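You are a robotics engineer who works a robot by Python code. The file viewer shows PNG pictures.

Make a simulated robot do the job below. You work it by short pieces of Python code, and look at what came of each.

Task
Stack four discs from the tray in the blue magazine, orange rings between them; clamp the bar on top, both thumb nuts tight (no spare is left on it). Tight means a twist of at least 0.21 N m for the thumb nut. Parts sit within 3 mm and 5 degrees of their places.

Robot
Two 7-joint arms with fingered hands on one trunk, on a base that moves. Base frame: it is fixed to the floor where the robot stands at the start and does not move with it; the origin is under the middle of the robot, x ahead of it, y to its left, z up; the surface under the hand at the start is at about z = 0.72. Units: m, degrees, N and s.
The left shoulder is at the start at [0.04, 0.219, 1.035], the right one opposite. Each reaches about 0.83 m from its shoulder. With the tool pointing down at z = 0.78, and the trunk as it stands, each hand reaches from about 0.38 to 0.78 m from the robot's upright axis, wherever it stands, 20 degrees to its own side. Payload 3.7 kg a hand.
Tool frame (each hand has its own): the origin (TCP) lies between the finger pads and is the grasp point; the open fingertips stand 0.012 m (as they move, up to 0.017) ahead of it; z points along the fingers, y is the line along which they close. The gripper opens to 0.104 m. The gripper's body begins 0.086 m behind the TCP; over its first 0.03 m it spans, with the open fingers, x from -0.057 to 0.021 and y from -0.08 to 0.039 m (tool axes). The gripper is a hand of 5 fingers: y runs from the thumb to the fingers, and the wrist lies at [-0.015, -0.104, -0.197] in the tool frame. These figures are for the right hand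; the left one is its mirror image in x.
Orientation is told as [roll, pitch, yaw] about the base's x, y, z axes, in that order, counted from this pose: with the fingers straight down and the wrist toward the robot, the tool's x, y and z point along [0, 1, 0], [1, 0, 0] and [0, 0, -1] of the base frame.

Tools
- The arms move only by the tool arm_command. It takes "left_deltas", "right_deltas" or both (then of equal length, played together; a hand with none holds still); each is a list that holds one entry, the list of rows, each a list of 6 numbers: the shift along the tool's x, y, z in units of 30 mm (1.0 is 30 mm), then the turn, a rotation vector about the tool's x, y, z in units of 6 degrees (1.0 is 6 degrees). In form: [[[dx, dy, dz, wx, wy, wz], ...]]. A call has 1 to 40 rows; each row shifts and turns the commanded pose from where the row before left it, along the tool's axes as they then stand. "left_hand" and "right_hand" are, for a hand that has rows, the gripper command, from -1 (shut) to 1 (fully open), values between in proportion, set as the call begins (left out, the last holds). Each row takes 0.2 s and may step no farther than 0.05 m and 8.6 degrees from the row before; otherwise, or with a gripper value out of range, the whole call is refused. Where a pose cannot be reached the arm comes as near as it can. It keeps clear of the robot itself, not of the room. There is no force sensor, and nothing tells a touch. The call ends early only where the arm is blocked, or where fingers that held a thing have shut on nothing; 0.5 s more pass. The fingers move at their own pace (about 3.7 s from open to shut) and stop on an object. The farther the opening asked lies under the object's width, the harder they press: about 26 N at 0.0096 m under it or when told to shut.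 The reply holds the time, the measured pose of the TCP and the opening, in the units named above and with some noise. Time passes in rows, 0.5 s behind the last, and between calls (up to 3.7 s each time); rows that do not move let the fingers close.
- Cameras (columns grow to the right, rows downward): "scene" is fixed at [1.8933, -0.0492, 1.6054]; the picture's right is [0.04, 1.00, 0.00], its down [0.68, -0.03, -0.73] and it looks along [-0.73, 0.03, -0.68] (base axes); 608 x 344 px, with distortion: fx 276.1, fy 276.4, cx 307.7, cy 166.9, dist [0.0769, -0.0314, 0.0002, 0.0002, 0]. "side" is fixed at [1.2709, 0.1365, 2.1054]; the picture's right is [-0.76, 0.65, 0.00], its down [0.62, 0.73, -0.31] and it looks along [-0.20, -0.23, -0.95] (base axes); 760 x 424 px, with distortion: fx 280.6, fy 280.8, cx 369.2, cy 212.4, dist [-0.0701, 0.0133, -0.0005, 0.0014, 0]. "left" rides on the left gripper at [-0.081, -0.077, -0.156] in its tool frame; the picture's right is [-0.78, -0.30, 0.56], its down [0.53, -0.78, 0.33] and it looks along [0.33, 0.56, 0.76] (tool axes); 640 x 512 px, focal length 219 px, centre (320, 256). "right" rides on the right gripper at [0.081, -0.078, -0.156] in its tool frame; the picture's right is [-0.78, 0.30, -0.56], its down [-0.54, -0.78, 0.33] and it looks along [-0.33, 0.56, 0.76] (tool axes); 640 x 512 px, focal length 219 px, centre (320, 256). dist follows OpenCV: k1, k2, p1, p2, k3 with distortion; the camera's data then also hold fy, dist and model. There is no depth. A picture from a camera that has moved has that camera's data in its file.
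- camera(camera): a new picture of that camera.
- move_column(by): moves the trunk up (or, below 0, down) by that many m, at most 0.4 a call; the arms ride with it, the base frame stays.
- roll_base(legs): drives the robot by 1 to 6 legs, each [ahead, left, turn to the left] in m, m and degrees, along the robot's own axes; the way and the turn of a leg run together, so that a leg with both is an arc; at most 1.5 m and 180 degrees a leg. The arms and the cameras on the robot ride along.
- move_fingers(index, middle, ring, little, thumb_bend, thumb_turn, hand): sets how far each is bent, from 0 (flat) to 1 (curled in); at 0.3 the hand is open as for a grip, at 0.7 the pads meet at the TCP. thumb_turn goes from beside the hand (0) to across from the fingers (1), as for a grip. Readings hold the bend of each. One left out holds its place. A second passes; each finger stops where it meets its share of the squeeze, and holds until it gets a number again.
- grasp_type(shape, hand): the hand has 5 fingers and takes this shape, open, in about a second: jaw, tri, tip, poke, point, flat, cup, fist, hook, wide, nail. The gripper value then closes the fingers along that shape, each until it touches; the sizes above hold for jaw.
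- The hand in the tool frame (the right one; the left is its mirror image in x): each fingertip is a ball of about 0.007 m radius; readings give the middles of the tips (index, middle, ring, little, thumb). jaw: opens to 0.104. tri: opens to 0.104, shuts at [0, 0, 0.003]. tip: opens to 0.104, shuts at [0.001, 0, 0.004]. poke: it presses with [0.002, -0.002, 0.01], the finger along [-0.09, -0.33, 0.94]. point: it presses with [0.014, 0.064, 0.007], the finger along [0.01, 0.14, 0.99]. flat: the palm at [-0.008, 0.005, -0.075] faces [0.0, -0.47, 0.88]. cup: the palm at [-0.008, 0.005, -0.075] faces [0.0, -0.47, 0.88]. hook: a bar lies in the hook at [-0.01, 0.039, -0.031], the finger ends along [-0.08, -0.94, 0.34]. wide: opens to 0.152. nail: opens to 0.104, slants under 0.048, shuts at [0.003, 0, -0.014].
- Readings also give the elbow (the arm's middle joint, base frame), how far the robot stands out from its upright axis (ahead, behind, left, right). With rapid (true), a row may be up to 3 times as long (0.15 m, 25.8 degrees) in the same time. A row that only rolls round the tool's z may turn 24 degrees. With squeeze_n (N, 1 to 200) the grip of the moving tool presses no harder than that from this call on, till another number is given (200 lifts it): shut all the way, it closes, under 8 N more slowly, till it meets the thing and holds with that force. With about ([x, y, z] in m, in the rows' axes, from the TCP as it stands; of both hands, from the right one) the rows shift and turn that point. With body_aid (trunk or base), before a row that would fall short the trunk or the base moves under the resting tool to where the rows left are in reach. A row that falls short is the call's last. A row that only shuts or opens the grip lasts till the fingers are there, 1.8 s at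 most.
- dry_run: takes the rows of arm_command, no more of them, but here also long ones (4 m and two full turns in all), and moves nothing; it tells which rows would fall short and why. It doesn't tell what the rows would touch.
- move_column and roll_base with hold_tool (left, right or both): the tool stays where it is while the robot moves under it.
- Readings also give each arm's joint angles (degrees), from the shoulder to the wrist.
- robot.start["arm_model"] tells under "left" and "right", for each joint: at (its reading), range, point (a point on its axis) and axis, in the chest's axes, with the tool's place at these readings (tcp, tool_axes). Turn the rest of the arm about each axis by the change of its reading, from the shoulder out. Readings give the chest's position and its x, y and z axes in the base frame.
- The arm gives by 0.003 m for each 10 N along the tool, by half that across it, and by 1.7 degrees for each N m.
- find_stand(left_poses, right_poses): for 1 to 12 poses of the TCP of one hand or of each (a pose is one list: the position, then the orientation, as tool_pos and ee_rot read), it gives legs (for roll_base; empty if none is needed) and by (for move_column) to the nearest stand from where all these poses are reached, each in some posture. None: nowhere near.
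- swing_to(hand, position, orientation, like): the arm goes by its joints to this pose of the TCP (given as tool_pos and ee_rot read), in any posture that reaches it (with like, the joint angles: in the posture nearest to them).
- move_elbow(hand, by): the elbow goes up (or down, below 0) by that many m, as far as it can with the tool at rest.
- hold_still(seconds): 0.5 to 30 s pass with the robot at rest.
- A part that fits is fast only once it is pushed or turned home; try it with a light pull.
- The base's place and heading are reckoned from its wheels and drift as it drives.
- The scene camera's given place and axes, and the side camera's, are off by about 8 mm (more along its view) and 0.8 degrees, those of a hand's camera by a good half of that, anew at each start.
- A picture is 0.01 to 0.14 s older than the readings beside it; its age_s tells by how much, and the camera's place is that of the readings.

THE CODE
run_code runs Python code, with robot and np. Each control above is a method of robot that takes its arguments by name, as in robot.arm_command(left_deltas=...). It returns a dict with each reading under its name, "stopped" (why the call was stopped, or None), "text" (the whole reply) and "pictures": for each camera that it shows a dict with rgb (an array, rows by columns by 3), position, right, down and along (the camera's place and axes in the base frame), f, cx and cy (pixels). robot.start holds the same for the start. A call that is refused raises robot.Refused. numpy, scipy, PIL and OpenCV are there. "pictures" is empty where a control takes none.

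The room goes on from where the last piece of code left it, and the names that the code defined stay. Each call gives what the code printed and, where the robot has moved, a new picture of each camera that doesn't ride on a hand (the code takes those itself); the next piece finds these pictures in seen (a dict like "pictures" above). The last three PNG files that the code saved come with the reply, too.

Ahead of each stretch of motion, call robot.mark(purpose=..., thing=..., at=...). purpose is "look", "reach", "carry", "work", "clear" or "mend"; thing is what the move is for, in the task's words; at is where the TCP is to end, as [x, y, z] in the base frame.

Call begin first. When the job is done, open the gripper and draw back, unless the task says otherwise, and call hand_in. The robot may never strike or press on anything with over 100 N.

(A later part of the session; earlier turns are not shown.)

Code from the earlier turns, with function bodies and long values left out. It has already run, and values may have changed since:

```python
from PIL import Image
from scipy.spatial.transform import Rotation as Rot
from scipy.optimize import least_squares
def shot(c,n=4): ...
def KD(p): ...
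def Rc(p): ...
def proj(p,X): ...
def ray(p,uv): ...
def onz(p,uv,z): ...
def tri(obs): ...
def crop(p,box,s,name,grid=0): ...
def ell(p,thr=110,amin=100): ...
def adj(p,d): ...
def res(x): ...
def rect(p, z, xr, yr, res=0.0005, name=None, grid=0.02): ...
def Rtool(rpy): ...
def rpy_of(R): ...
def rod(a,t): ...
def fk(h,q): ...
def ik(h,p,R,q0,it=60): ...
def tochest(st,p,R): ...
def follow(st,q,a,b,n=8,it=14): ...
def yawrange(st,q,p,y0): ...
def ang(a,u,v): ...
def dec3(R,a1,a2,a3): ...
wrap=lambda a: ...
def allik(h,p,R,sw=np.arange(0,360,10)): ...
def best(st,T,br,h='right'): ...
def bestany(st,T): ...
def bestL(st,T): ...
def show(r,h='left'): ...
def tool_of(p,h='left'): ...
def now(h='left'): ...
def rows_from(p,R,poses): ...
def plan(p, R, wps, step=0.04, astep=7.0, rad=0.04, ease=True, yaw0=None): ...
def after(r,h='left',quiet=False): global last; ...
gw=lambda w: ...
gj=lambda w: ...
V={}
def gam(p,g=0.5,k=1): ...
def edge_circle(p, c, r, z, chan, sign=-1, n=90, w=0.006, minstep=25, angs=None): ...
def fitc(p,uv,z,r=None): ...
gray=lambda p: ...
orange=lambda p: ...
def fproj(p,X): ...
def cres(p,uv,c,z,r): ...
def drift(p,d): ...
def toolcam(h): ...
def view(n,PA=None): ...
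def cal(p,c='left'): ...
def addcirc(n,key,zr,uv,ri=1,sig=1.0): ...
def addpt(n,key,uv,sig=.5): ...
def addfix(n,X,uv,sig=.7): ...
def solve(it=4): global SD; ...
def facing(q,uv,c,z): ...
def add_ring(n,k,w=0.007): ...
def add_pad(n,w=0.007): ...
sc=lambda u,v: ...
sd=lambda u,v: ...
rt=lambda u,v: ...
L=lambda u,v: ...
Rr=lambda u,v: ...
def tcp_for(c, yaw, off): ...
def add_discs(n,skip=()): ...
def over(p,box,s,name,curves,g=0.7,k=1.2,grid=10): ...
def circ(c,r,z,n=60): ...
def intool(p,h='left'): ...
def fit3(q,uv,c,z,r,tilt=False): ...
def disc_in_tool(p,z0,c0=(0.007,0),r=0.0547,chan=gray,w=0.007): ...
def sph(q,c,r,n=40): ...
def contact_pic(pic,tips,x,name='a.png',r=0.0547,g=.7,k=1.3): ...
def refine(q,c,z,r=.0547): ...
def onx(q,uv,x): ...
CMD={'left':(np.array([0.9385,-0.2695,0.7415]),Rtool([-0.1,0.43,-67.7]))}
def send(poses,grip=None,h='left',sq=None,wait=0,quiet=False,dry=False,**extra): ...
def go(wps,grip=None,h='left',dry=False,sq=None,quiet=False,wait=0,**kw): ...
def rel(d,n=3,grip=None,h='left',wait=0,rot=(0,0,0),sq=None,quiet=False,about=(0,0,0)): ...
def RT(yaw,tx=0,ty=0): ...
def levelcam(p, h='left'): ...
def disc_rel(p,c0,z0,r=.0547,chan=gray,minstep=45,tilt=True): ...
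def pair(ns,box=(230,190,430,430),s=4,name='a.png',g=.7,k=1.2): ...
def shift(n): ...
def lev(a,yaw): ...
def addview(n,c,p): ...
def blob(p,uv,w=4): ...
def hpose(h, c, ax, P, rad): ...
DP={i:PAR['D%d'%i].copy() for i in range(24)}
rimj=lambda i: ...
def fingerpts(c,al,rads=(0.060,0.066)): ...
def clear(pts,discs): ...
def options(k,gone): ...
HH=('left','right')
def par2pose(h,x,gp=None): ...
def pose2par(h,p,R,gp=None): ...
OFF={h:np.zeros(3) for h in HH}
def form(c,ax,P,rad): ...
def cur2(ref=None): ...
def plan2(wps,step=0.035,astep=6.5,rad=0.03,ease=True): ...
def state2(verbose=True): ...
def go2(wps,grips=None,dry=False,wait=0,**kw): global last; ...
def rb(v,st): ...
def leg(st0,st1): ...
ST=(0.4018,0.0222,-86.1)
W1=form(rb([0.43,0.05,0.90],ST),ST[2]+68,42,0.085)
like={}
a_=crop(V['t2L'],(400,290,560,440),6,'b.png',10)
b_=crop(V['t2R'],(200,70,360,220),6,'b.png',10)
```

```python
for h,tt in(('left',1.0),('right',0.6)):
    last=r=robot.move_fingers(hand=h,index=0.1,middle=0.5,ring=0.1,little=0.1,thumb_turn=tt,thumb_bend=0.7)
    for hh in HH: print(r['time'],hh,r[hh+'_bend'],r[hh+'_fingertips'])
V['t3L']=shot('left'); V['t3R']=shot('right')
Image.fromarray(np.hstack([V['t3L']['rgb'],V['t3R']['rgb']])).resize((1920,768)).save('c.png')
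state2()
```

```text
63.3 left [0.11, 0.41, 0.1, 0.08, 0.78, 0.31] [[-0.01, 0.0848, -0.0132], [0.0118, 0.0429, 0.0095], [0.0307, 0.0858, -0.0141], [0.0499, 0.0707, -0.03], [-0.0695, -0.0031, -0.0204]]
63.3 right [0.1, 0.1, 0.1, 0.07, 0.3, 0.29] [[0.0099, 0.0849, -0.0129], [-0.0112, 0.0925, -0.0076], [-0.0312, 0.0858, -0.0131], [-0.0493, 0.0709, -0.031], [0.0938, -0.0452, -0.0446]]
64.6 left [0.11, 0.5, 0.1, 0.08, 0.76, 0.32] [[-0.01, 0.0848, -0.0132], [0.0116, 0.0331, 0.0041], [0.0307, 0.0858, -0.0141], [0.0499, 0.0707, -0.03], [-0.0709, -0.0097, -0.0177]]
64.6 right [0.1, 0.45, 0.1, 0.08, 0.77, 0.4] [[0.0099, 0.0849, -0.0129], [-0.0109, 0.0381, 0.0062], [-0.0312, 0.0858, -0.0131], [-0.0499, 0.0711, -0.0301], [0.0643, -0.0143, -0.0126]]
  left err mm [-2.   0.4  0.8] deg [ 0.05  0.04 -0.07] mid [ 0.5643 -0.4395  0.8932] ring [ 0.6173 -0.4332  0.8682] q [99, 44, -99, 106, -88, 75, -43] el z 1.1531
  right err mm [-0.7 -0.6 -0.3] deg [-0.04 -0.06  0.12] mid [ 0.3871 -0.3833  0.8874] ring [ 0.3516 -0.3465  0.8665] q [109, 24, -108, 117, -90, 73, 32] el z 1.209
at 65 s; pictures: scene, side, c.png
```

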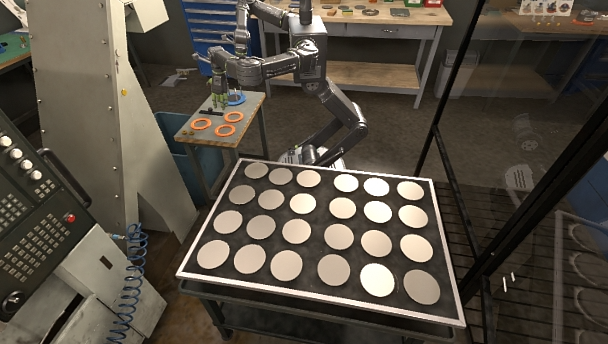

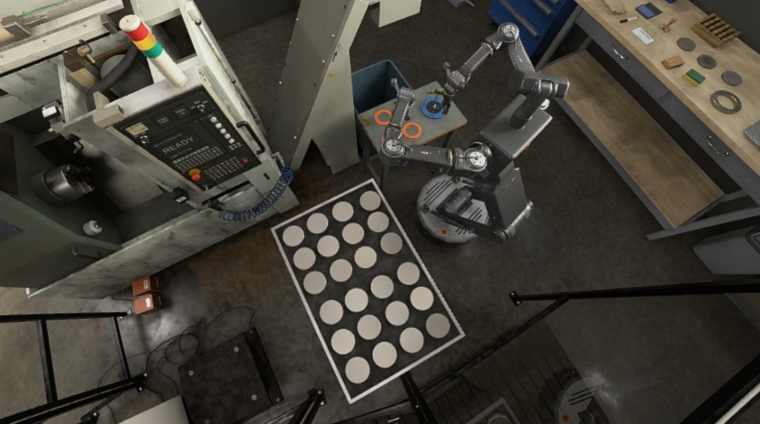

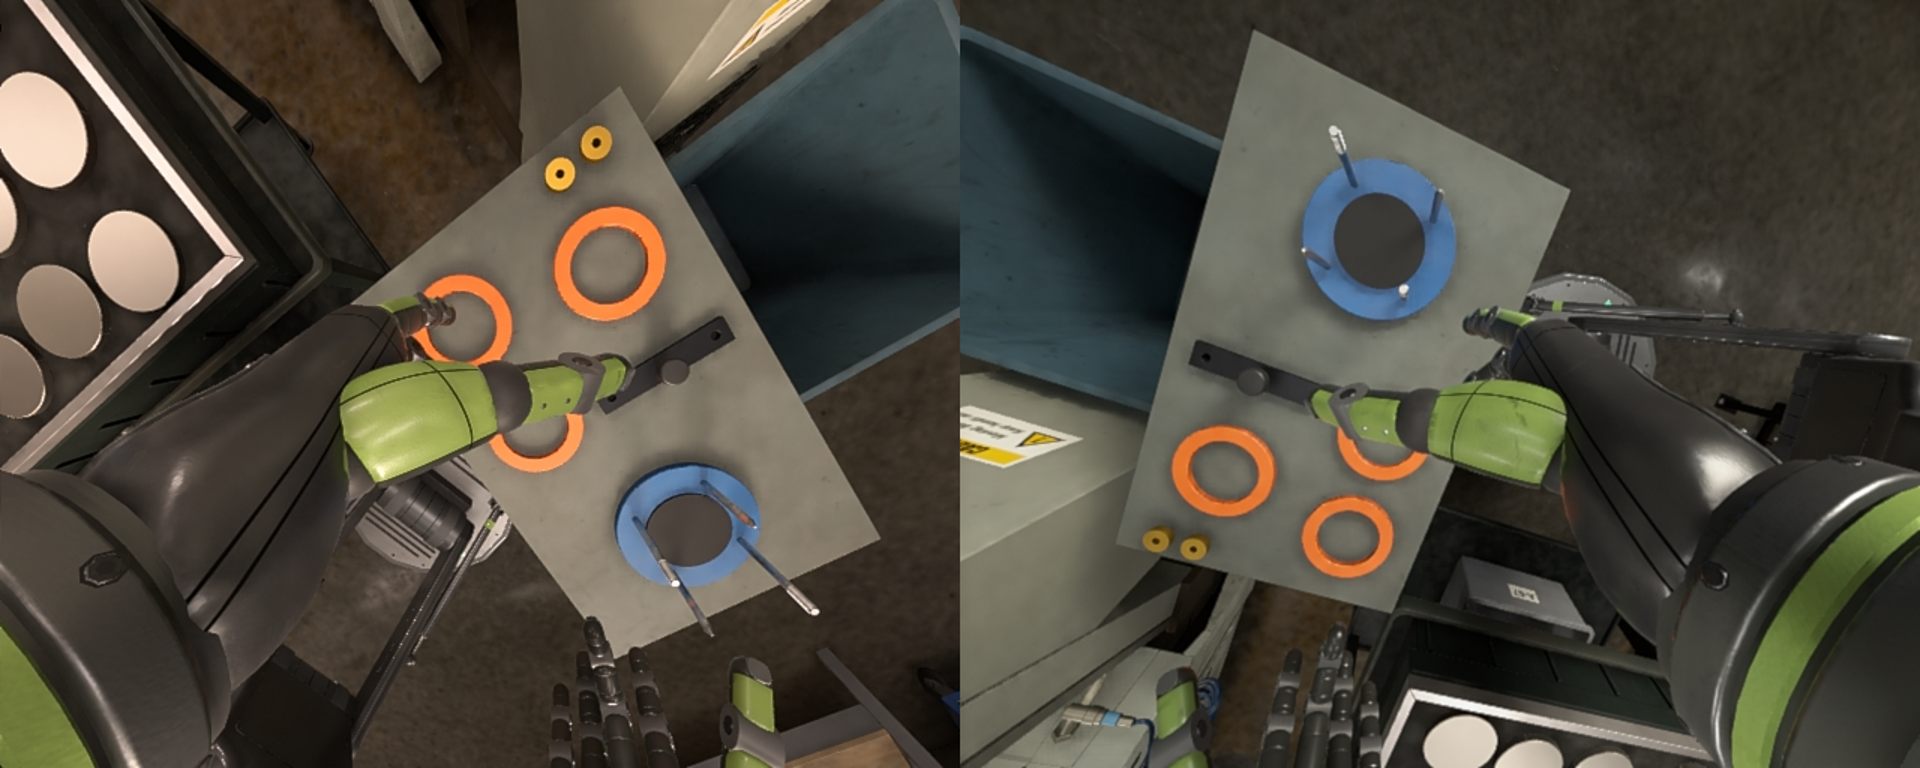

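```python
GAM=0.0; GP={'left':np.array([0.0104,0.0853,-0.0135]),'right':np.array([-0.0106,0.0853,-0.0132])}
RC=np.sqrt(0.0615**2-0.0205**2); print(RC)
def fingerpts(c,al,rads=(0.056,0.062)):
    u=np.array([np.cos(np.radians(al)),np.sin(np.radians(al))]); f=np.array([-u[1],u[0]]); o=[]
    for s in(1,-1):
        for rad in (0.056,0.061):
            for lat,dr,dz in((-.0205,0,0),(.0205,0,0),(-.04,.003,.022)):
                for t in(0,.006,.012,.018,.026):
                    o.append(np.r_[c+s*u*(rad+dr+t*0.2)+f*lat,0.006+dz+t*0.98,0.007+t*0.07])
    return np.array(o)
options(17,[]); options(21,[17]); options(23,[21,17]); options(12,[21,17,23])
q=view('TL'); print(onx(q,[(288.5,208)],-0.018),onx(q,[(277,203)],-0.02))
crop(gam(V['t3L'],.7,1.4),(240,180,320,250),10,'c.png',10)
```

```text
0.0579827560572969
disc 17 gone [] pick {-50: 4, -40: 5, -30: 1, -20: 0, -10: 3, 0: 4, 10: 1, 20: 1, 30: 5, 40: 4, 50: 4}
   on 12 1 {-20: (1, 186), -10: (5, 180), 0: (9, 173), 10: (16, 167), 20: (15, 160), 30: (4, 154)}
   on 15 1 {-20: (9, 183), -10: (19, 185), 0: (13, 185), 10: (10, 184), 20: (4, 183)}
   on 15 -1 {-20: (6, 112), -10: (10, 110), 0: (14, 109), 10: (21, 110), 20: (26, 112), 30: (19, 116), 40: (14, 121), 50: (13, 127)}
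   on 19 -1 {-10: (3, 178), 0: (6, 173), 10: (10, 168), 20: (4, 164)}
   on 21 1 {-20: (10, 123), -10: (13, 129), 0: (6, 136)}
disc 21 gone [17] pick {-50: 5, -40: 7, -30: 2, -20: -3, -10: -5, 0: -3, 10: 0, 20: -4, 30: -5, 40: -1, 50: 5}
   on 15 -1 {-20: (6, 157), -10: (10, 161), 0: (14, 166), 10: (21, 171), 20: (26, 178), 30: (19, 184)}
   on 19 1 {-20: (6, 177), -10: (10, 178), 0: (8, 179), 10: (4, 179)}
   on 19 -1 {-10: (3, 104), 0: (6, 103), 10: (10, 104), 20: (4, 106)}
   on 22 -1 {0: (7, 167), 10: (4, 162)}
   on 23 1 {-50: (9, 92), -40: (7, 98), -30: (11, 104), -20: (19, 110), -10: (23, 117), 0: (19, 123), 10: (10, 130), 20: (3, 136)}
disc 23 gone [21, 17] pick {-50: -7, -40: -3, -30: 4, -20: 4, -10: 9, 0: 15, 10: 7, 20: 4, 30: 2, 40: -5, 50: -7}
   on 19 -1 {-10: (3, 163), 0: (6, 167), 10: (10, 172), 20: (4, 178)}
   on 22 -1 {0: (7, 117), 10: (4, 117)}
disc 12 gone [21, 17, 23] pick {-50: 4, -40: 6, -30: 6, -20: 4, -10: 5, 0: 10, 10: 5, 20: 4, 30: 7, 40: 5, 50: 4}
   on 6 -1 {-20: (11, 160), -10: (14, 164), 0: (10, 169), 10: (7, 174)}
   on 9 1 {-20: (11, 149), -10: (14, 143), 0: (19, 137), 10: (17, 130), 20: (6, 124)}
   on 10 1 {-20: (8, 179), -10: (14, 180), 0: (19, 181), 10: (21, 180), 20: (9, 179)}
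   on 10 -1 {-50: (13, 122), -40: (16, 117), -30: (22, 112), -20: (30, 108), -10: (21, 106), 0: (16, 105), 10: (13, 105), 20: (5, 108)}
[[-0.018   0.0553 -0.0449]] [[-0.02    0.046  -0.0618]]
at 65 s; pictures: c.png
```

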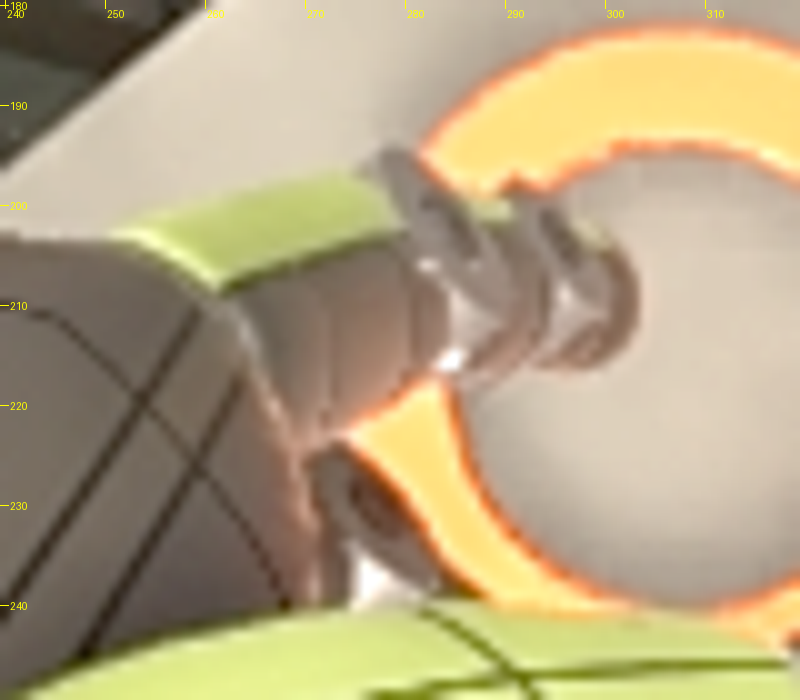

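```python
def drive(st1):
    global last,ST
    b={h:now(h) for h in HH}; lg=leg(ST,st1); last=r=robot.roll_base(legs=[lg]); e={h:now(h) for h in HH}
    th=np.mean([Rot.from_matrix(e[h][1]@b[h][1].T).as_rotvec()[2] for h in HH]); R=rod(np.array([0,0,1.]),th); t=np.mean([e[h][0]-R@b[h][0] for h in HH],0); t[2]=0
    for h in HH: CMD[h]=(R@CMD[h][0]+t,R@CMD[h][1])
    ST=tuple(r['robot x, y, heading']); print('t',r['time'],'leg',np.round(lg,3),'at',ST,r['stopped'],r.get('cut short')); state2(); return R,t
STT=(0.6175,0.18,-35.0)
robot.mark(purpose='reach',thing='disc',at=[1.07,0.0,0.92])
drive(STT)
for hh in HH: print(hh,last[hh+'_bend'],last[hh+'_fingertips'])
def both(n,k=4,name='c.png',s=1.5):
    V[n+'L']=shot('left',k); V[n+'R']=shot('right',k)
    if name: Image.fromarray(np.hstack([V[n+'L']['rgb'],V[n+'R']['rgb']])).resize((int(1280*s),int(512*s))).save(name)
    return cal(V[n+'L'],'left'),cal(V[n+'R'],'right')
qs2=both('t4')
def find_disc(q,c,z=.7232,r=.0547,ws=(.016,.006,.004),chan=gray,minstep=45):
    c=np.array(c[:2]); g=chan(q)
    for w in ws:
        uv=edge_circle(q,c,r,z,g,w=w,minstep=minstep,n=120)
        if len(uv)<20: return None,0,None
        f,ok=fitc(q,uv,z,r); c=f[:2]
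    return c,ok.sum(),uv[ok]
for i in(23,21,17,12,22,19,15,10,13):
    print(i,[(None if c is None else ((c-DP[i])*1e3).round(1),int(n)) for c,n,_ in [find_disc(q,DP[i]) for q in qs2]])
```

```text
t 67.9 leg [-0.032  0.274 51.1  ] at (0.6074, 0.177, -35.6) None None
  left err mm [-1.4 -0.9  0.5] deg [ 0.06  0.06 -0.14] mid [1.0687 0.0077 0.8929] ring [1.0975 0.0527 0.8679] q [99, 44, -99, 106, -88, 75, -43] el z 1.1528
  right err mm [-0.1 -1.3  0.3] deg [-0.07 -0.12  0.22] mid [ 0.9136 -0.0919  0.8931] ring [ 0.8613 -0.0978  0.8671] q [109, 24, -108, 117, -90, 73, 32] el z 1.2099
left [0.11, 0.5, 0.1, 0.08, 0.76, 0.46] [[-0.01, 0.0848, -0.0132], [0.0116, 0.0331, 0.0041], [0.0307, 0.0858, -0.0141], [0.0499, 0.0707, -0.03], [-0.0566, -0.015, -0.0068]]
right [0.1, 0.5, 0.1, 0.08, 0.76, 0.47] [[0.0099, 0.0849, -0.0129], [-0.0114, 0.0331, 0.0037], [-0.0312, 0.0858, -0.0131], [-0.0499, 0.0711, -0.0301], [0.0525, -0.0141, -0.0059]]
23 [(array([-3.9, -6.2]), 101), (array([-1.7, -5.9]), 113)]
21 [(array([-3.3, -4.9]), 87), (array([-0.8, -4.9]), 97)]
17 [(array([-3. , -3.3]), 38), (array([-0.7, -3.1]), 61)]
12 [(None, 0), (array([-0.6, -2.4]), 60)]
22 [(array([-2.5, -5.3]), 100), (array([-0.2, -5.1]), 107)]
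19 [(array([-2.5, -4.1]), 120), (array([ 0. , -4.2]), 117)]
15 [(array([-2.2, -3.5]), 119), (array([ 0.5, -3.6]), 112)]
10 [(array([-2.5, -3.2]), 88), (array([-1.1, -3.1]), 59)]
13 [(array([-1.6, -3.4]), 120), (array([ 1.8, -3.5]), 108)]
at 68 s; pictures: scene, side, c.png
```

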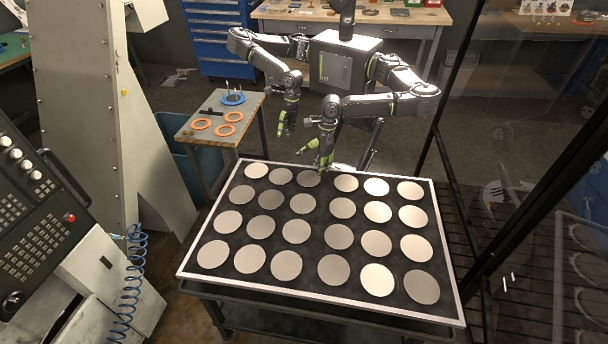

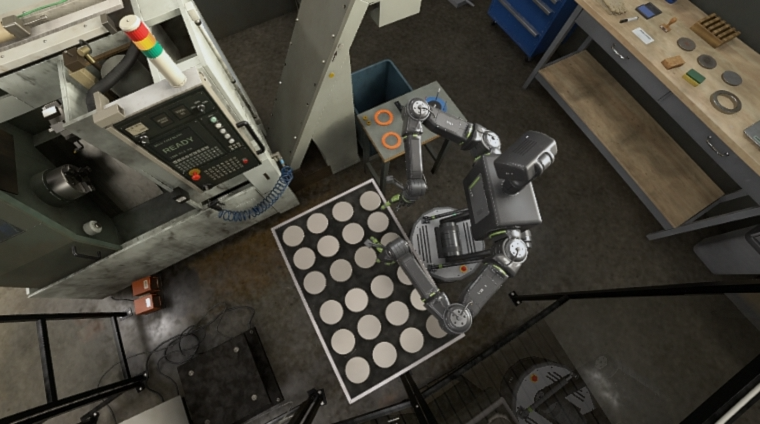

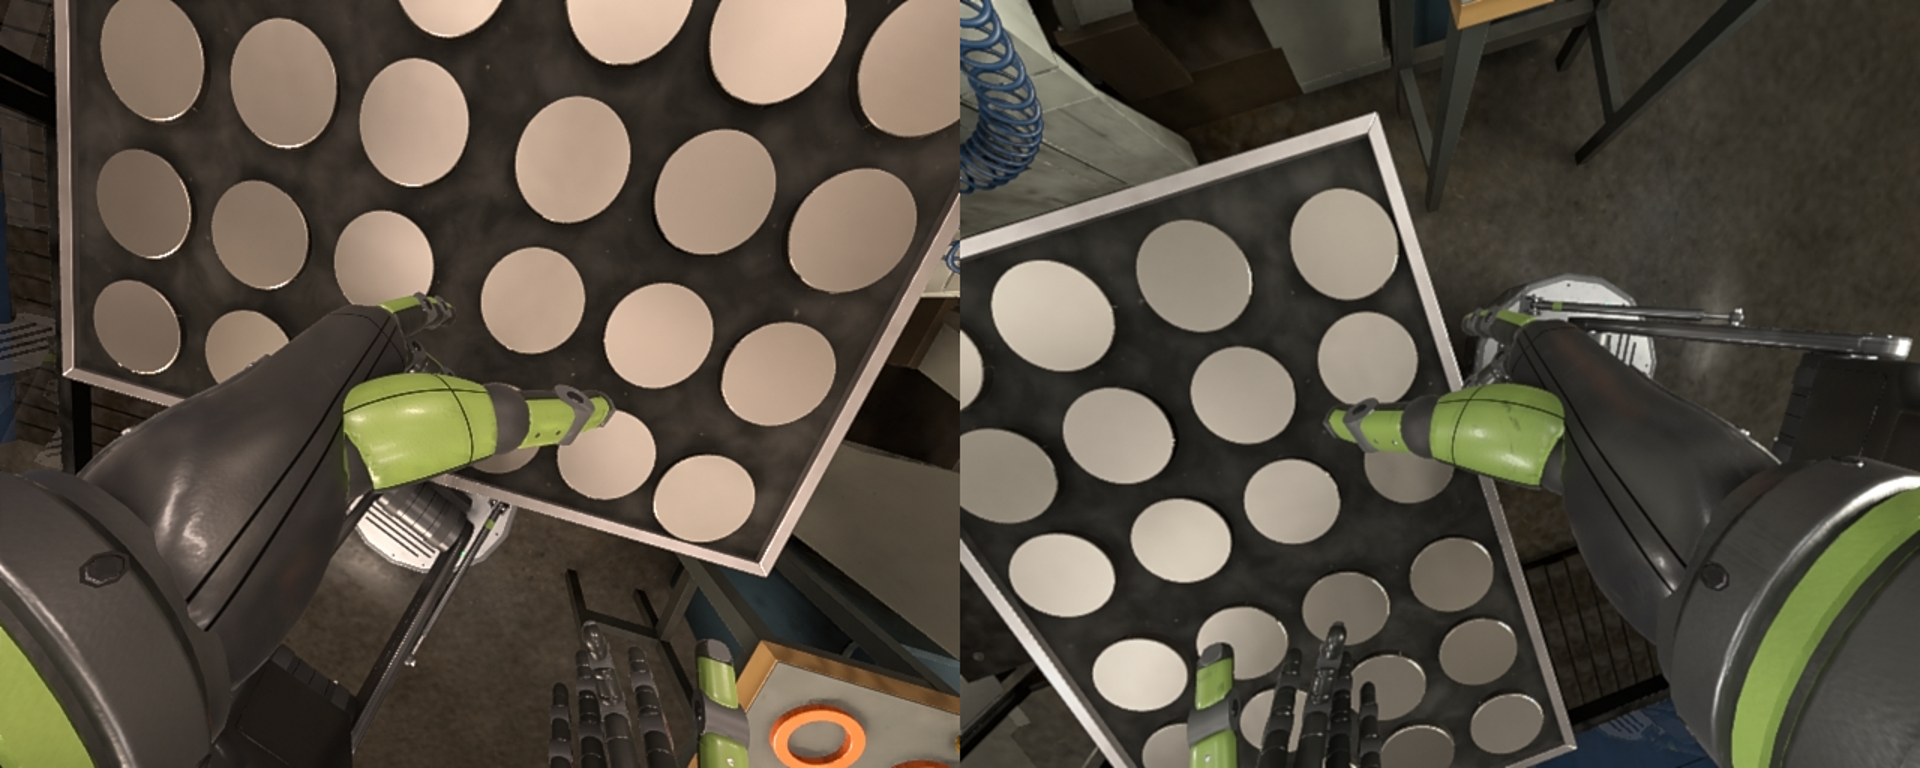

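```python
last=r=robot.move_fingers(hand='left',thumb_turn=1.0,thumb_bend=0.6); print(r['time'],r['left_bend'],r['left_fingertips'],{k:r[k] for k in r if k not in robot.start})
c17=DP[17]+[-0.0018,-0.0032]
W=form([*c17,0.76],45,50,0.085); go2([W],dry=True)
robot.mark(purpose='reach',thing='disc',at=par2pose('left',W[:6])[0].tolist())
go2([W],step=0.025)
for hh in HH: print(hh,last[hh+'_bend'],last[hh+'_fingertips'])
qs2=both('t5')
crop(shot('scene'),(240,50,420,200),6,'a.png')
```

```text
69.2 [0.11, 0.5, 0.1, 0.1, 0.33, 0.77] [[-0.01, 0.0848, -0.0132], [0.0116, 0.0331, 0.0041], [0.0307, 0.0858, -0.0141], [0.0499, 0.0707, -0.03], [-0.0347, -0.0315, 0.0013]] {}
5 every row is in reach
left fingertips at the last pose, as now bent (base frame): [[1.069, 0.03, 0.76], [1.021, 0.012, 0.789], [1.041, 0.06, 0.76], [1.029, 0.075, 0.781], [1.026, -0.048, 0.841]]
right fingertips at the last pose, as now bent (base frame): [[0.95, -0.089, 0.76], [0.968, -0.041, 0.789], [0.921, -0.06, 0.759], [0.905, -0.049, 0.782], [1.028, -0.068, 0.83]]
t 71.2 rows 7 stop None {}
  left err mm [-0.8 -3.9 -1.3] deg [-0.01 -0.09  0.01] mid [1.0204 0.0104 0.7873] ring [1.0406 0.0577 0.7587] q [85, 42, -102, 104, -89, 66, -39] el z 1.0911
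  right err mm [-2.  -1.7  0.6] deg [-0.16  0.07 -0.01] mid [ 0.9653 -0.0418  0.7898] ring [ 0.9182 -0.0609  0.7603] q [91, 19, -109, 102, -94, 58, 4] el z 1.1199
left [0.11, 0.5, 0.1, 0.1, 0.36, 1.0] [[-0.01, 0.0848, -0.0132], [0.0116, 0.0331, 0.0041], [0.0307, 0.0858, -0.0141], [0.0499, 0.0707, -0.03], [0.0012, -0.0266, 0.0046]]
right [0.1, 0.5, 0.1, 0.09, 0.35, 0.64] [[0.0099, 0.0849, -0.0129], [-0.0114, 0.0331, 0.0037], [-0.0312, 0.0858, -0.0131], [-0.0499, 0.0711, -0.0301], [0.0504, -0.014, -0.0048]]
at 71 s; pictures: scene, side, c.png, a.png
```

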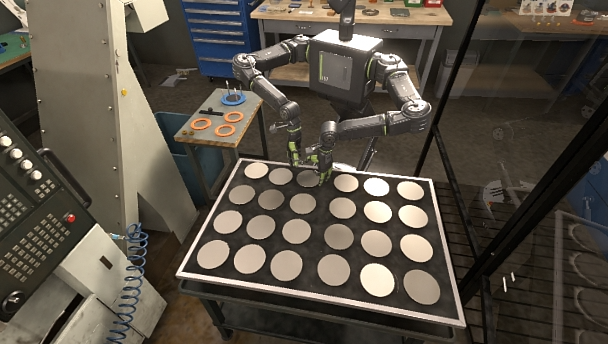

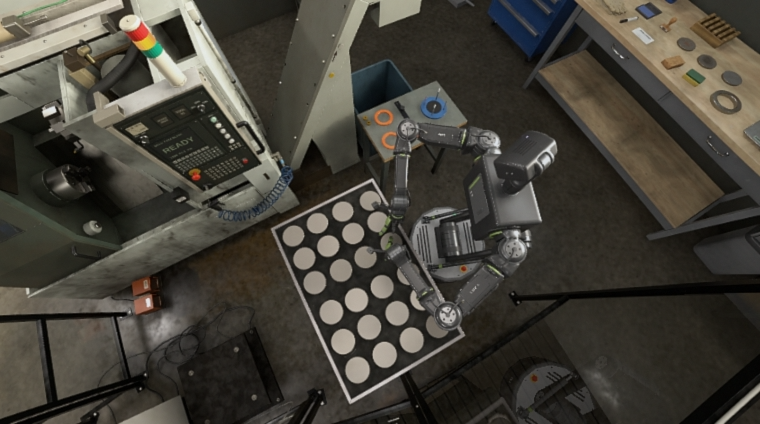

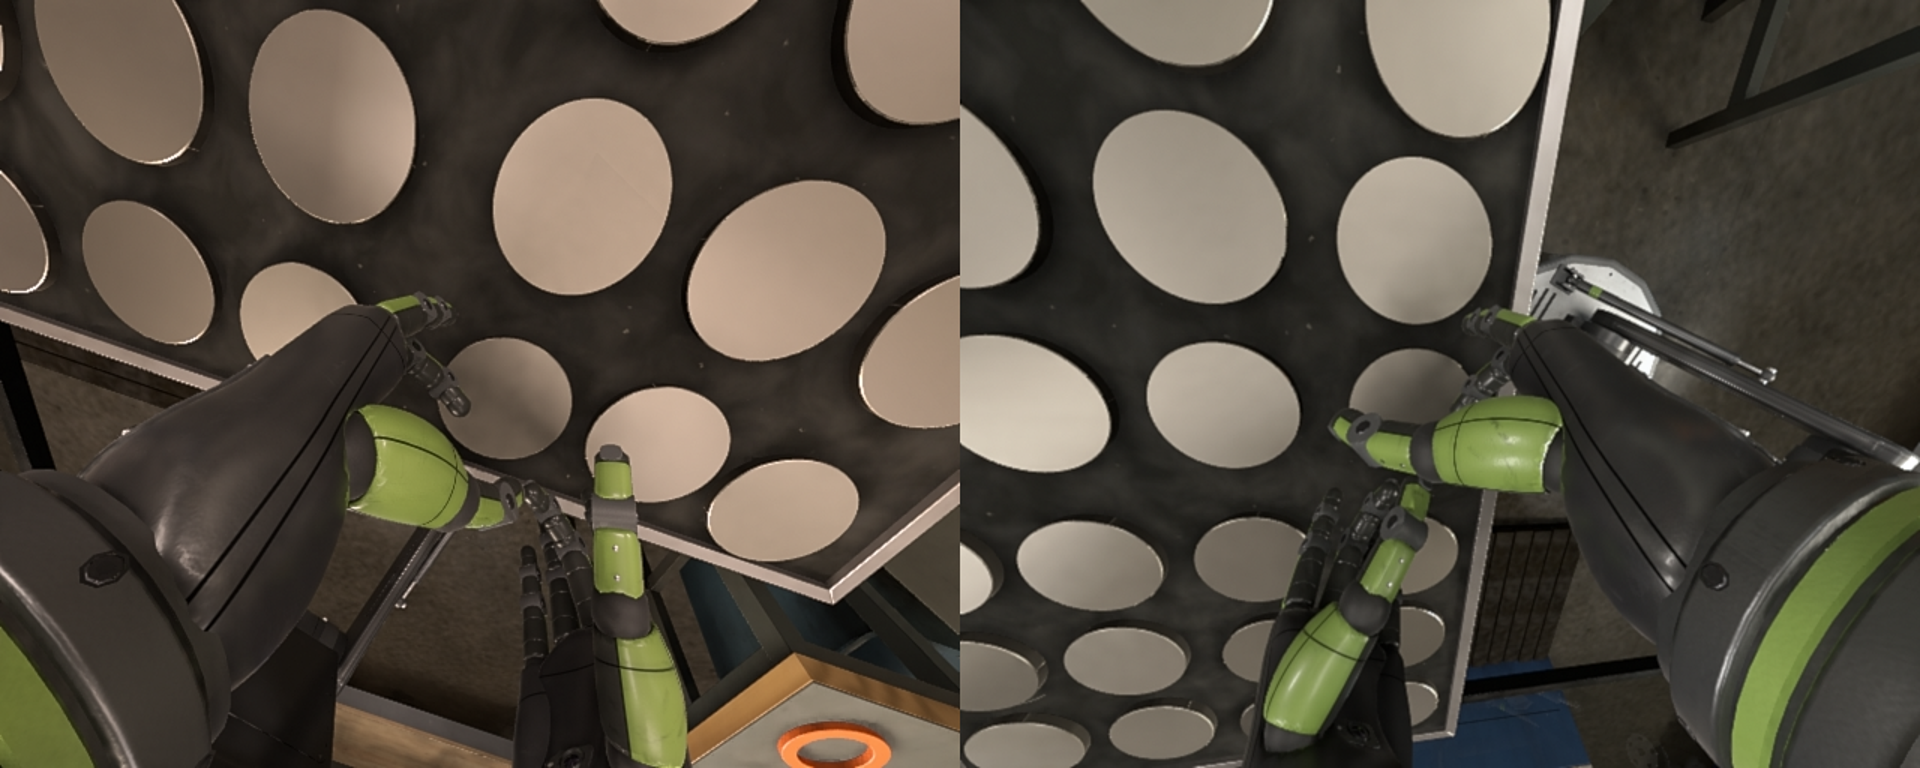

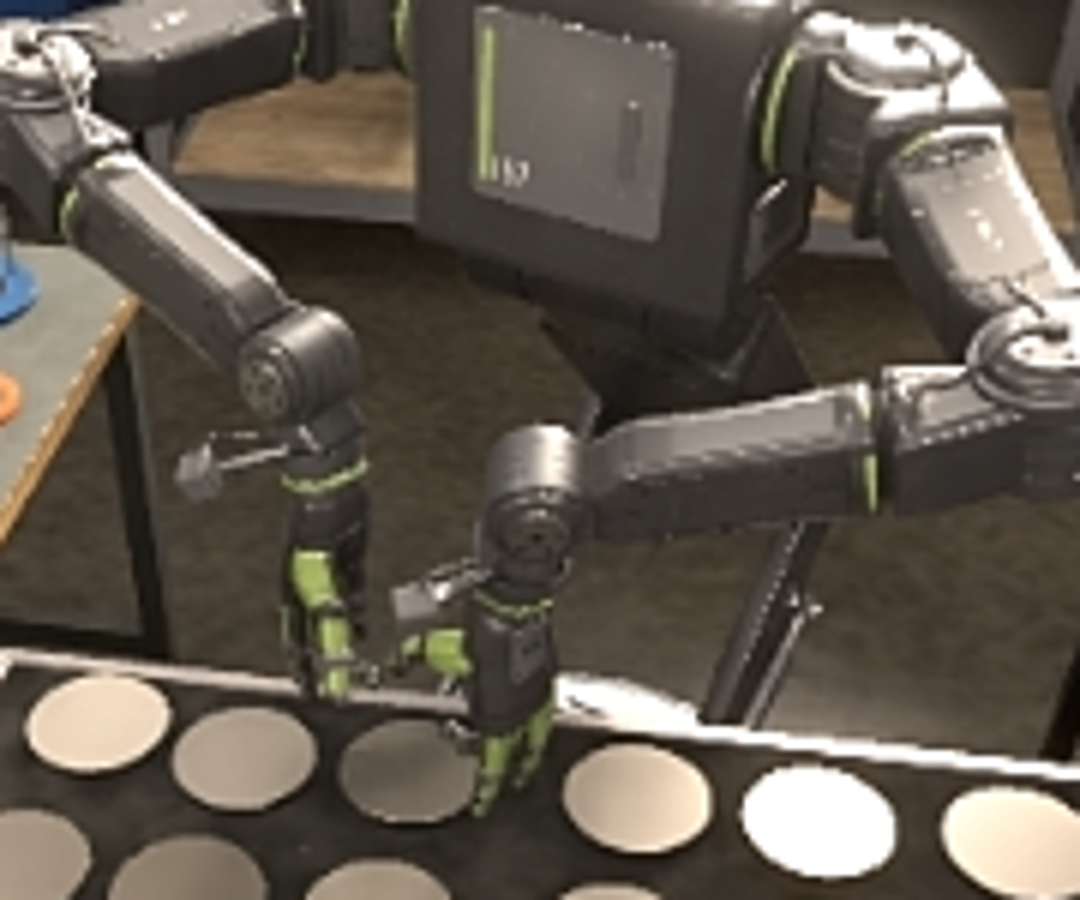

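```python
last=robot.move_fingers(hand='left',middle=0.42,thumb_bend=0.85,thumb_turn=1.0)
last=robot.move_fingers(hand='right',middle=0.42)
for hh in HH: print(hh,last[hh+'_bend'],last[hh+'_fingertips'])
state2(); qs2=both('t6')
def locate(q,ids,guess,base=None):
    # rigid fit (x,y,z,turn) of the tray map to one picture, in that camera's own reckoning
    base=base or DP; U={}
    for i in ids:
        if q['along']@(np.r_[base[i],.72]-q['position'])<0.08: continue
        c,n,uv=find_disc(q,base[i]+guess,ws=(.012,.005))
        if n>35: U[i]=uv
    c0=np.mean([base[i] for i in U],0)
    def mp(x,c): return rod(np.array([0,0,1.]),x[3])[:2,:2]@(np.array(c[:2])-c0)+c0+x[:2]
    s_=least_squares(lambda x:np.concatenate([cres(q,U[i],mp(x,base[i]),x[2],.0546) for i in U]),[*guess,.723,0],x_scale=.01,loss='cauchy',f_scale=.5)
    print('  tray',list(U),(s_.x[:3]*1e3).round(1),np.degrees(s_.x[3]).round(2),'rms',np.median(abs(s_.fun)).round(2)); return lambda c:np.r_[mp(s_.x,c),s_.x[2]]
for h,q in zip(HH,qs2):
    m=locate(q,[23,21,12,22,19,15,10],np.array([-.002,-.003])); c=m(DP[17]); c2,n,uv=find_disc(q,c,z=c[2]); print(h,c,c2,n,fit3(q,uv,c2,c[2],.0546))
    print('  grip point',pose2par(h,*now(h)))
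```

```text
left [0.11, 0.42, 0.1, 0.09, 0.88, 0.73] [[-0.01, 0.0848, -0.0132], [0.011, 0.0434, 0.0041], [0.0307, 0.0858, -0.0141], [0.0503, 0.0711, -0.0292], [-0.014, 0.0093, -0.0033]]
right [0.1, 0.42, 0.1, 0.08, 0.77, 0.45] [[0.0099, 0.0849, -0.0129], [-0.0114, 0.0439, 0.0041], [-0.0312, 0.0858, -0.0131], [-0.0499, 0.0711, -0.0301], [0.0488, -0.01, -0.0058]]
  left err mm [-0.5 -4.  -1.4] deg [-0.02 -0.07  0.01] mid [1.0257 0.0146 0.7793] ring [1.0409 0.0577 0.7586] q [85, 42, -102, 104, -89, 66, -39] el z 1.0911
  right err mm [-1.7 -2.   0.8] deg [-0.17  0.14  0.02] mid [ 0.9608 -0.0468  0.7815] ring [ 0.9184 -0.0611  0.7605] q [91, 19, -109, 102, -94, 58, 4] el z 1.1199
  tray [23, 21, 12, 22, 19, 15, 10] [ -2.4  -6.3 723.9] 0.12 rms 0.28
left [ 0.9943 -0.0166  0.7239] [ 0.9947 -0.0156] 78 (array([ 0.9948, -0.0156,  0.7243]), np.int64(78))
  grip point [ 1.0547  0.0428  0.7586 44.9803 49.9765 -0.0895]
  tray [23, 21, 12, 22, 19, 15, 10] [ -1.8  -5.3 724.6] 0.05 rms 0.32
right [ 0.995  -0.0155  0.7246] [ 0.9948 -0.0153] 48 (array([ 0.9947, -0.0157,  0.7256]), np.int64(48))
  grip point [   0.9331   -0.0755    0.761  -135.034    49.8296    0.1108]
at 74 s; pictures: scene, side, c.png
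```

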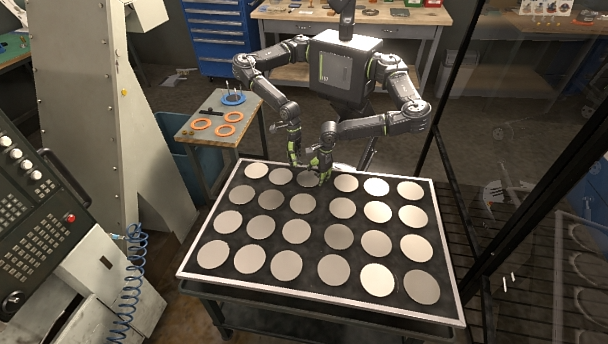

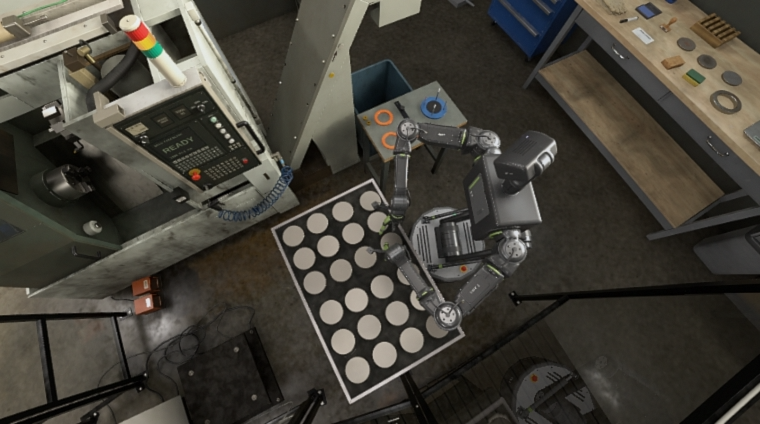

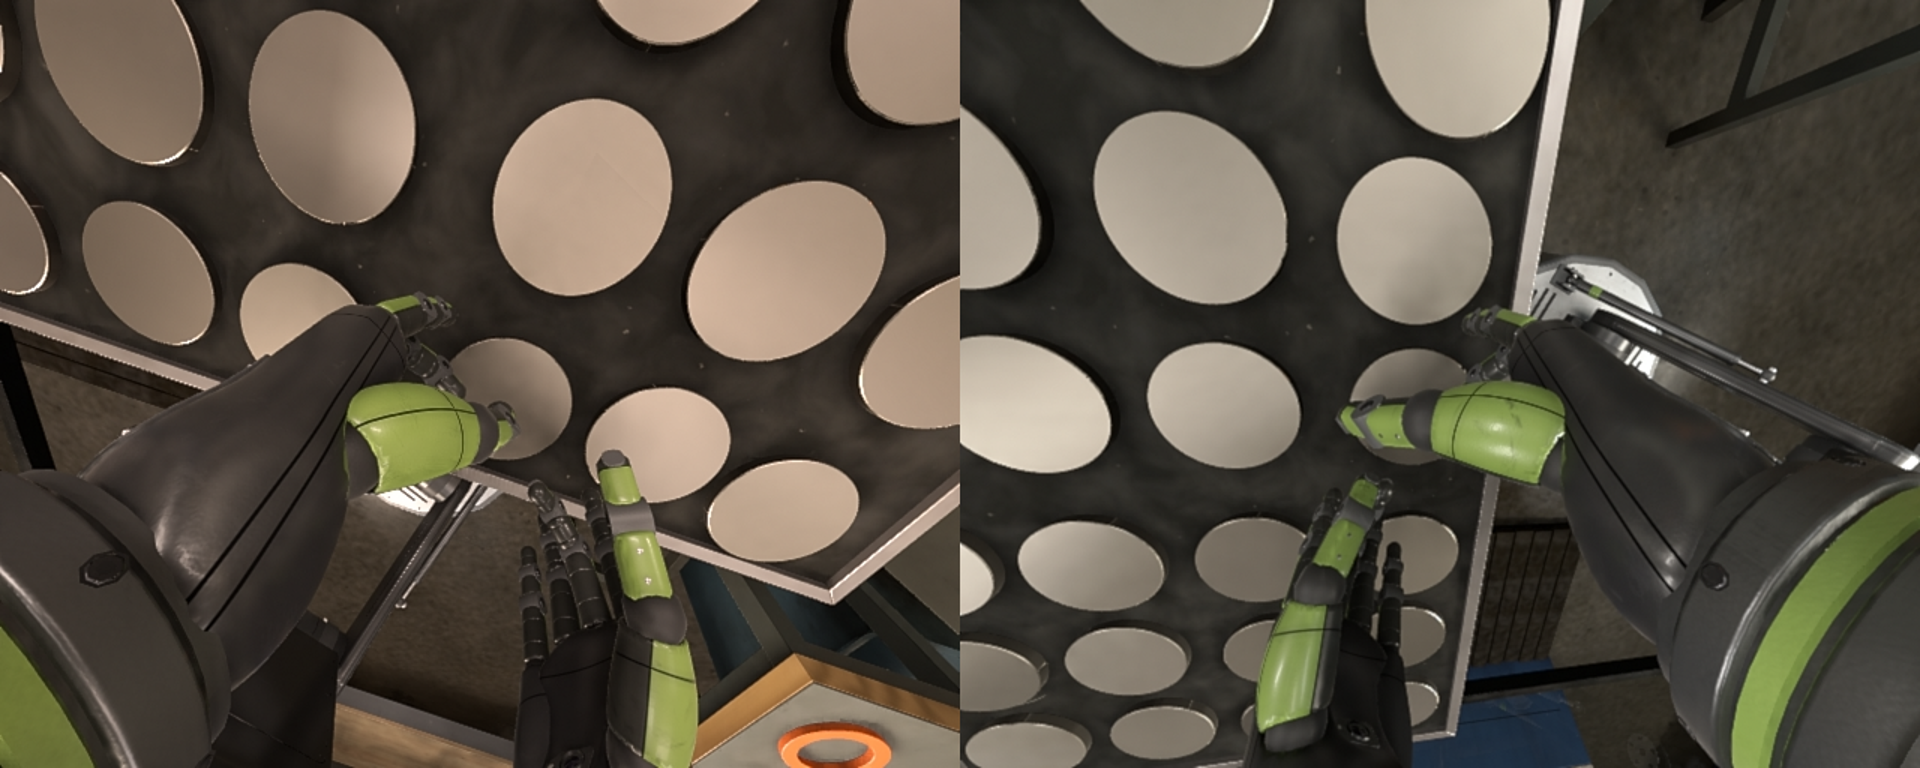

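```python
def setoff(ch):
    # ch: the same spot as each hand's own camera reckons it
    c=np.mean([ch[h] for h in HH],0)
    for h in HH: OFF[h]=pose2par(h,*CMD[h])[:3]-pose2par(h,*now(h))[:3]+ch[h]-c
    print('  c',c,'OFF',{h:(OFF[h]*1e3).round(1) for h in HH}); return c
def report(ch,ax):
    # fingertips against the disc: outward, forward, up from the disc's top (mm)
    o=state2(False); u=np.array([np.cos(np.radians(ax)),np.sin(np.radians(ax)),0]); f=np.array([u[1],-u[0],0])
    for h,s_ in zip(HH,(1,-1)):
        M=np.array([s_*u,f,[0,0,1]]); d=(o[h]-ch[h])@M.T*1e3; g=(pose2par(h,*now(h))[:3]-ch[h])@M.T*1e3
        print(' ',h,'index',d[0].round(1),'r',np.hypot(*d[0,:2]).round(1),'ring',d[2].round(1),'r',np.hypot(*d[2,:2]).round(1),'mid',d[1].round(0),'thumb',d[4].round(0),'rigid',g.round(1))
def mark2(purpose,thing,W): robot.mark(purpose=purpose,thing=thing,at=[float(v) for v in par2pose('left',W[:6])[0]])
c=setoff({'left':np.array([0.9947,-0.0157,0.7240]),'right':np.array([0.9948,-0.0155,0.7248])})
up=lambda z:np.array([0,0,z])
W=[form(c+up(0.016),45,52,0.0625),form(c+up(-0.004),45,52,0.0625)]
mark2('reach','disc',W[-1]); go2(W,step=0.01,rad=0.006)
qs2=both('t7')
def held(qs_,c,r=.0546,chan=gray,minstep=35,ws=(.008,.004)):
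    # the disc in each camera's own reckoning; height from both together
    U=[find_disc(q,c,z=c[2],r=r,ws=ws,chan=chan,minstep=minstep) for q in qs_]
    s_=least_squares(lambda x:np.concatenate([cres(q,u[2],x[:2],x[2],r) for q,u in zip(qs_,U) if u[1]]),c,x_scale=.01,loss='cauchy',f_scale=.5)
    o={}
    for h,q,u in zip(HH,qs_,U):
        o[h]=fit3(q,u[2],u[0],c[2],r)[0] if u[1]>30 else s_.x; print('  ',h,'disc',o[h],u[1])
    print('   joint',s_.x); return o,s_.x
ch={h:locate(q,[23,21,12,22,19,15,10],np.array([-.002,-.005]))(DP[17]) for h,q in zip(HH,qs2)}; print(ch)
report(ch,45); held(qs2,c)
```

```text
c [ 0.9948 -0.0156  0.7244] OFF {'left': array([0.5, 3.8, 1. ]), 'right': array([ 1.9,  2.1, -0.6])}
t 75.7 rows 7 stop None {}
  left err mm [-4.3 -2.5  0.6] deg [-0.14  0.03 -0.02] mid [1.0067 0.0024 0.7443] ring [1.0214 0.045  0.7222] q [82, 40, -104, 102, -91, 61, -38] el z 1.0764
  right err mm [-0.2 -1.9  1.1] deg [-0.35 -0.14  0.43] mid [ 0.979  -0.0313  0.7431] ring [ 0.937  -0.045   0.7211] q [87, 15, -111, 96, -96, 54, 3] el z 1.095
  tray [23, 21, 12, 22, 19, 15, 10] [ -5.   -5.  723.2] 0.07 rms 0.37
  tray [23, 21, 19, 15, 10] [ -1.   -5.3 724.1] -0.02 rms 0.39
{'left': array([ 0.9918, -0.0153,  0.7232]), 'right': array([ 0.9959, -0.0154,  0.7241])}
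  left index [62.2 19.  -0.8] r 65.0 ring [ 63.5 -21.7  -1. ] r 67.2 mid [23. -2. 21.] thumb [12. 35. 53.] rigid [62.8 -1.4 -1. ]
  right index [61.9 20.3 -2.7] r 65.2 ring [ 62.5 -20.8  -3. ] r 65.9 mid [23. -1. 19.] thumb [-8. 61. 70.] rigid [62.4 -0.2 -2.6]
   left disc [ 0.9924 -0.0142  0.7238] 42
   right disc [ 0.9958 -0.015   0.7229] 45
   joint [ 0.9951 -0.0162  0.7267]
at 76 s; pictures: scene, side, c.png
```

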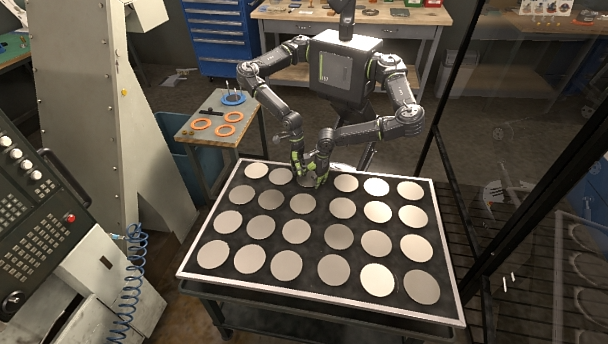

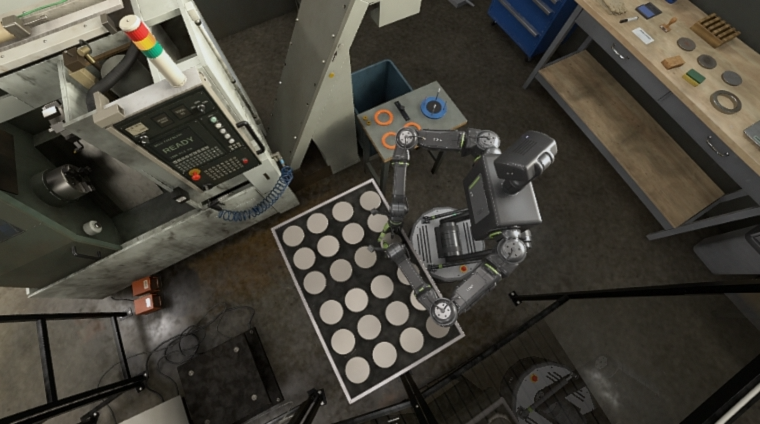

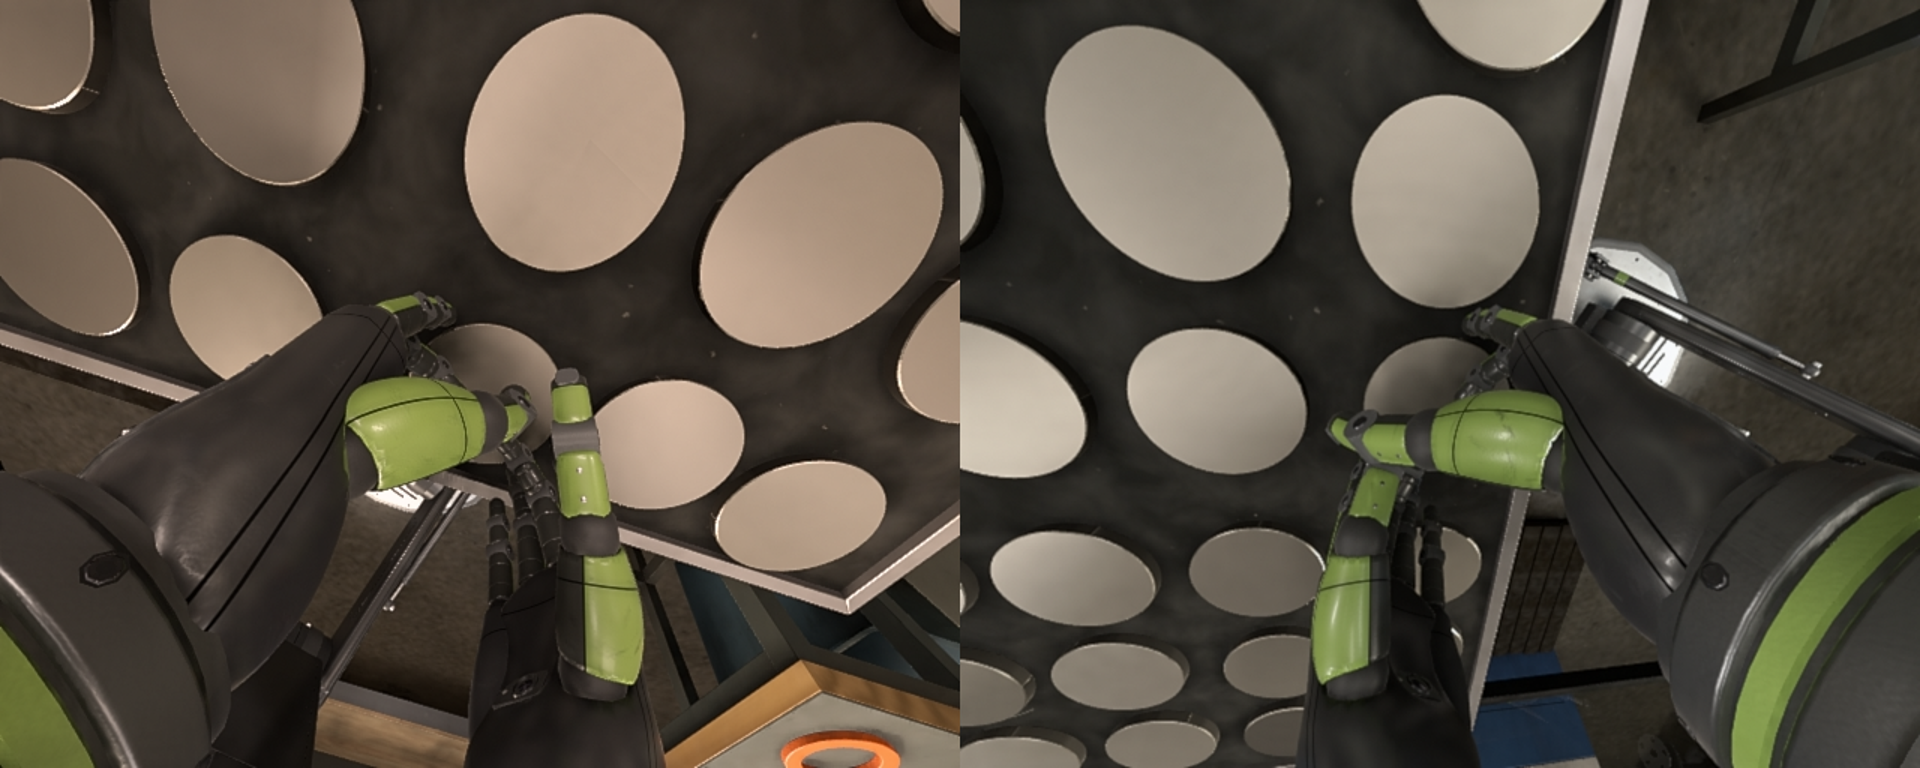

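```python
OFF['left']=OFF['left']+[0.0007,-0.001,-0.001]
W=[form(c+up(-0.0065),45,52,0.060),form(c+up(-0.0065),45,52,0.049)]
mark2('reach','disc',W[-1]); go2(W,step=0.004,rad=0.002)
qs2=both('t8',name=None)
def trayrep(qs_,k,ids,ax,guess,cg=None):
    ms={h:locate(q,ids,guess) for h,q in zip(HH,qs_)}; ch={h:ms[h](DP[k]) for h in HH}
    mean=np.mean([ch[h] for h in HH],0); q2=[]
    for h,q in zip(HH,qs_): q=dict(q); q['position']=q['position']-(ch[h]-mean); q2.append(q)
    o,x=held(q2,mean+(0 if cg is None else np.array(cg))); print('   moved from its place by',((x-mean)*1e3).round(1))
    report({h:x+ch[h]-mean for h in HH},ax); return x-mean
trayrep(qs2,17,[23,21,12,22,19,15,10],45,np.array([-.002,-.005]))
def zoom2(n,name='a.png',s=5,g=.7,k=1.3):
    Image.fromarray(np.hstack([np.array(crop(gam(V[n+'L'],g,k),(240,170,420,350),s,name,20)),np.array(crop(gam(V[n+'R'],g,k),(220,170,400,350),s,name,20))])).save(name)
zoom2('t8'); print(last['left_fingertips'],last['right_fingertips'])
```

```text
t 77.2 rows 5 stop None {}
  left err mm [1.7 2.5 1.3] deg [-2.08  0.13 -0.38] mid [ 1.0045 -0.0021  0.7423] ring [1.0178 0.0407 0.7211] q [82, 37, -104, 101, -92, 62, -36] el z 1.0738
  right err mm [-3.1 -4.   2.3] deg [-1.95 -0.37  0.66] mid [ 0.9848 -0.0244  0.7426] ring [ 0.9417 -0.0389  0.7206] q [87, 12, -111, 93, -94, 56, 2] el z 1.0928
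  tray [23, 21, 12, 19, 15, 10] [ -3.5  -3.9 723.7] 0.09 rms 0.37
  tray [21, 19, 15, 10] [ -1.7  -3.3 724.3] -0.01 rms 0.39
   left disc [ 0.994  -0.0137  0.7227] 29
   right disc [ 0.9938 -0.0138  0.7226] 33
   joint [ 0.994  -0.0137  0.7227]
   moved from its place by [-0.3  0.1 -1.3]
  left index [56.9 20.2 -1.9] r 60.4 ring [ 56.2 -21.2  -1.3] r 60.1 mid [17. -0. 20.] thumb [ 8. 45. 53.] rigid [57.1  0.  -0.8]
  right index [54.3 21.5 -1.3] r 58.4 ring [ 55.7 -19.6  -2.5] r 59.1 mid [15.  1. 20.] thumb [-16.  65.  70.] rigid [54.8  1.  -1.1]
[[-0.0098, 0.0859, -0.0127], [0.011, 0.0434, 0.0041], [0.0316, 0.0853, -0.0125], [0.0503, 0.0711, -0.0292], [-0.0345, 0.0116, -0.0107]] [[0.0099, 0.0849, -0.0129], [-0.0114, 0.0439, 0.0041], [-0.0312, 0.0872, -0.0129], [-0.0499, 0.0711, -0.0301], [0.0519, -0.0156, -0.0052]]
at 77 s; pictures: scene, side, a.png
```

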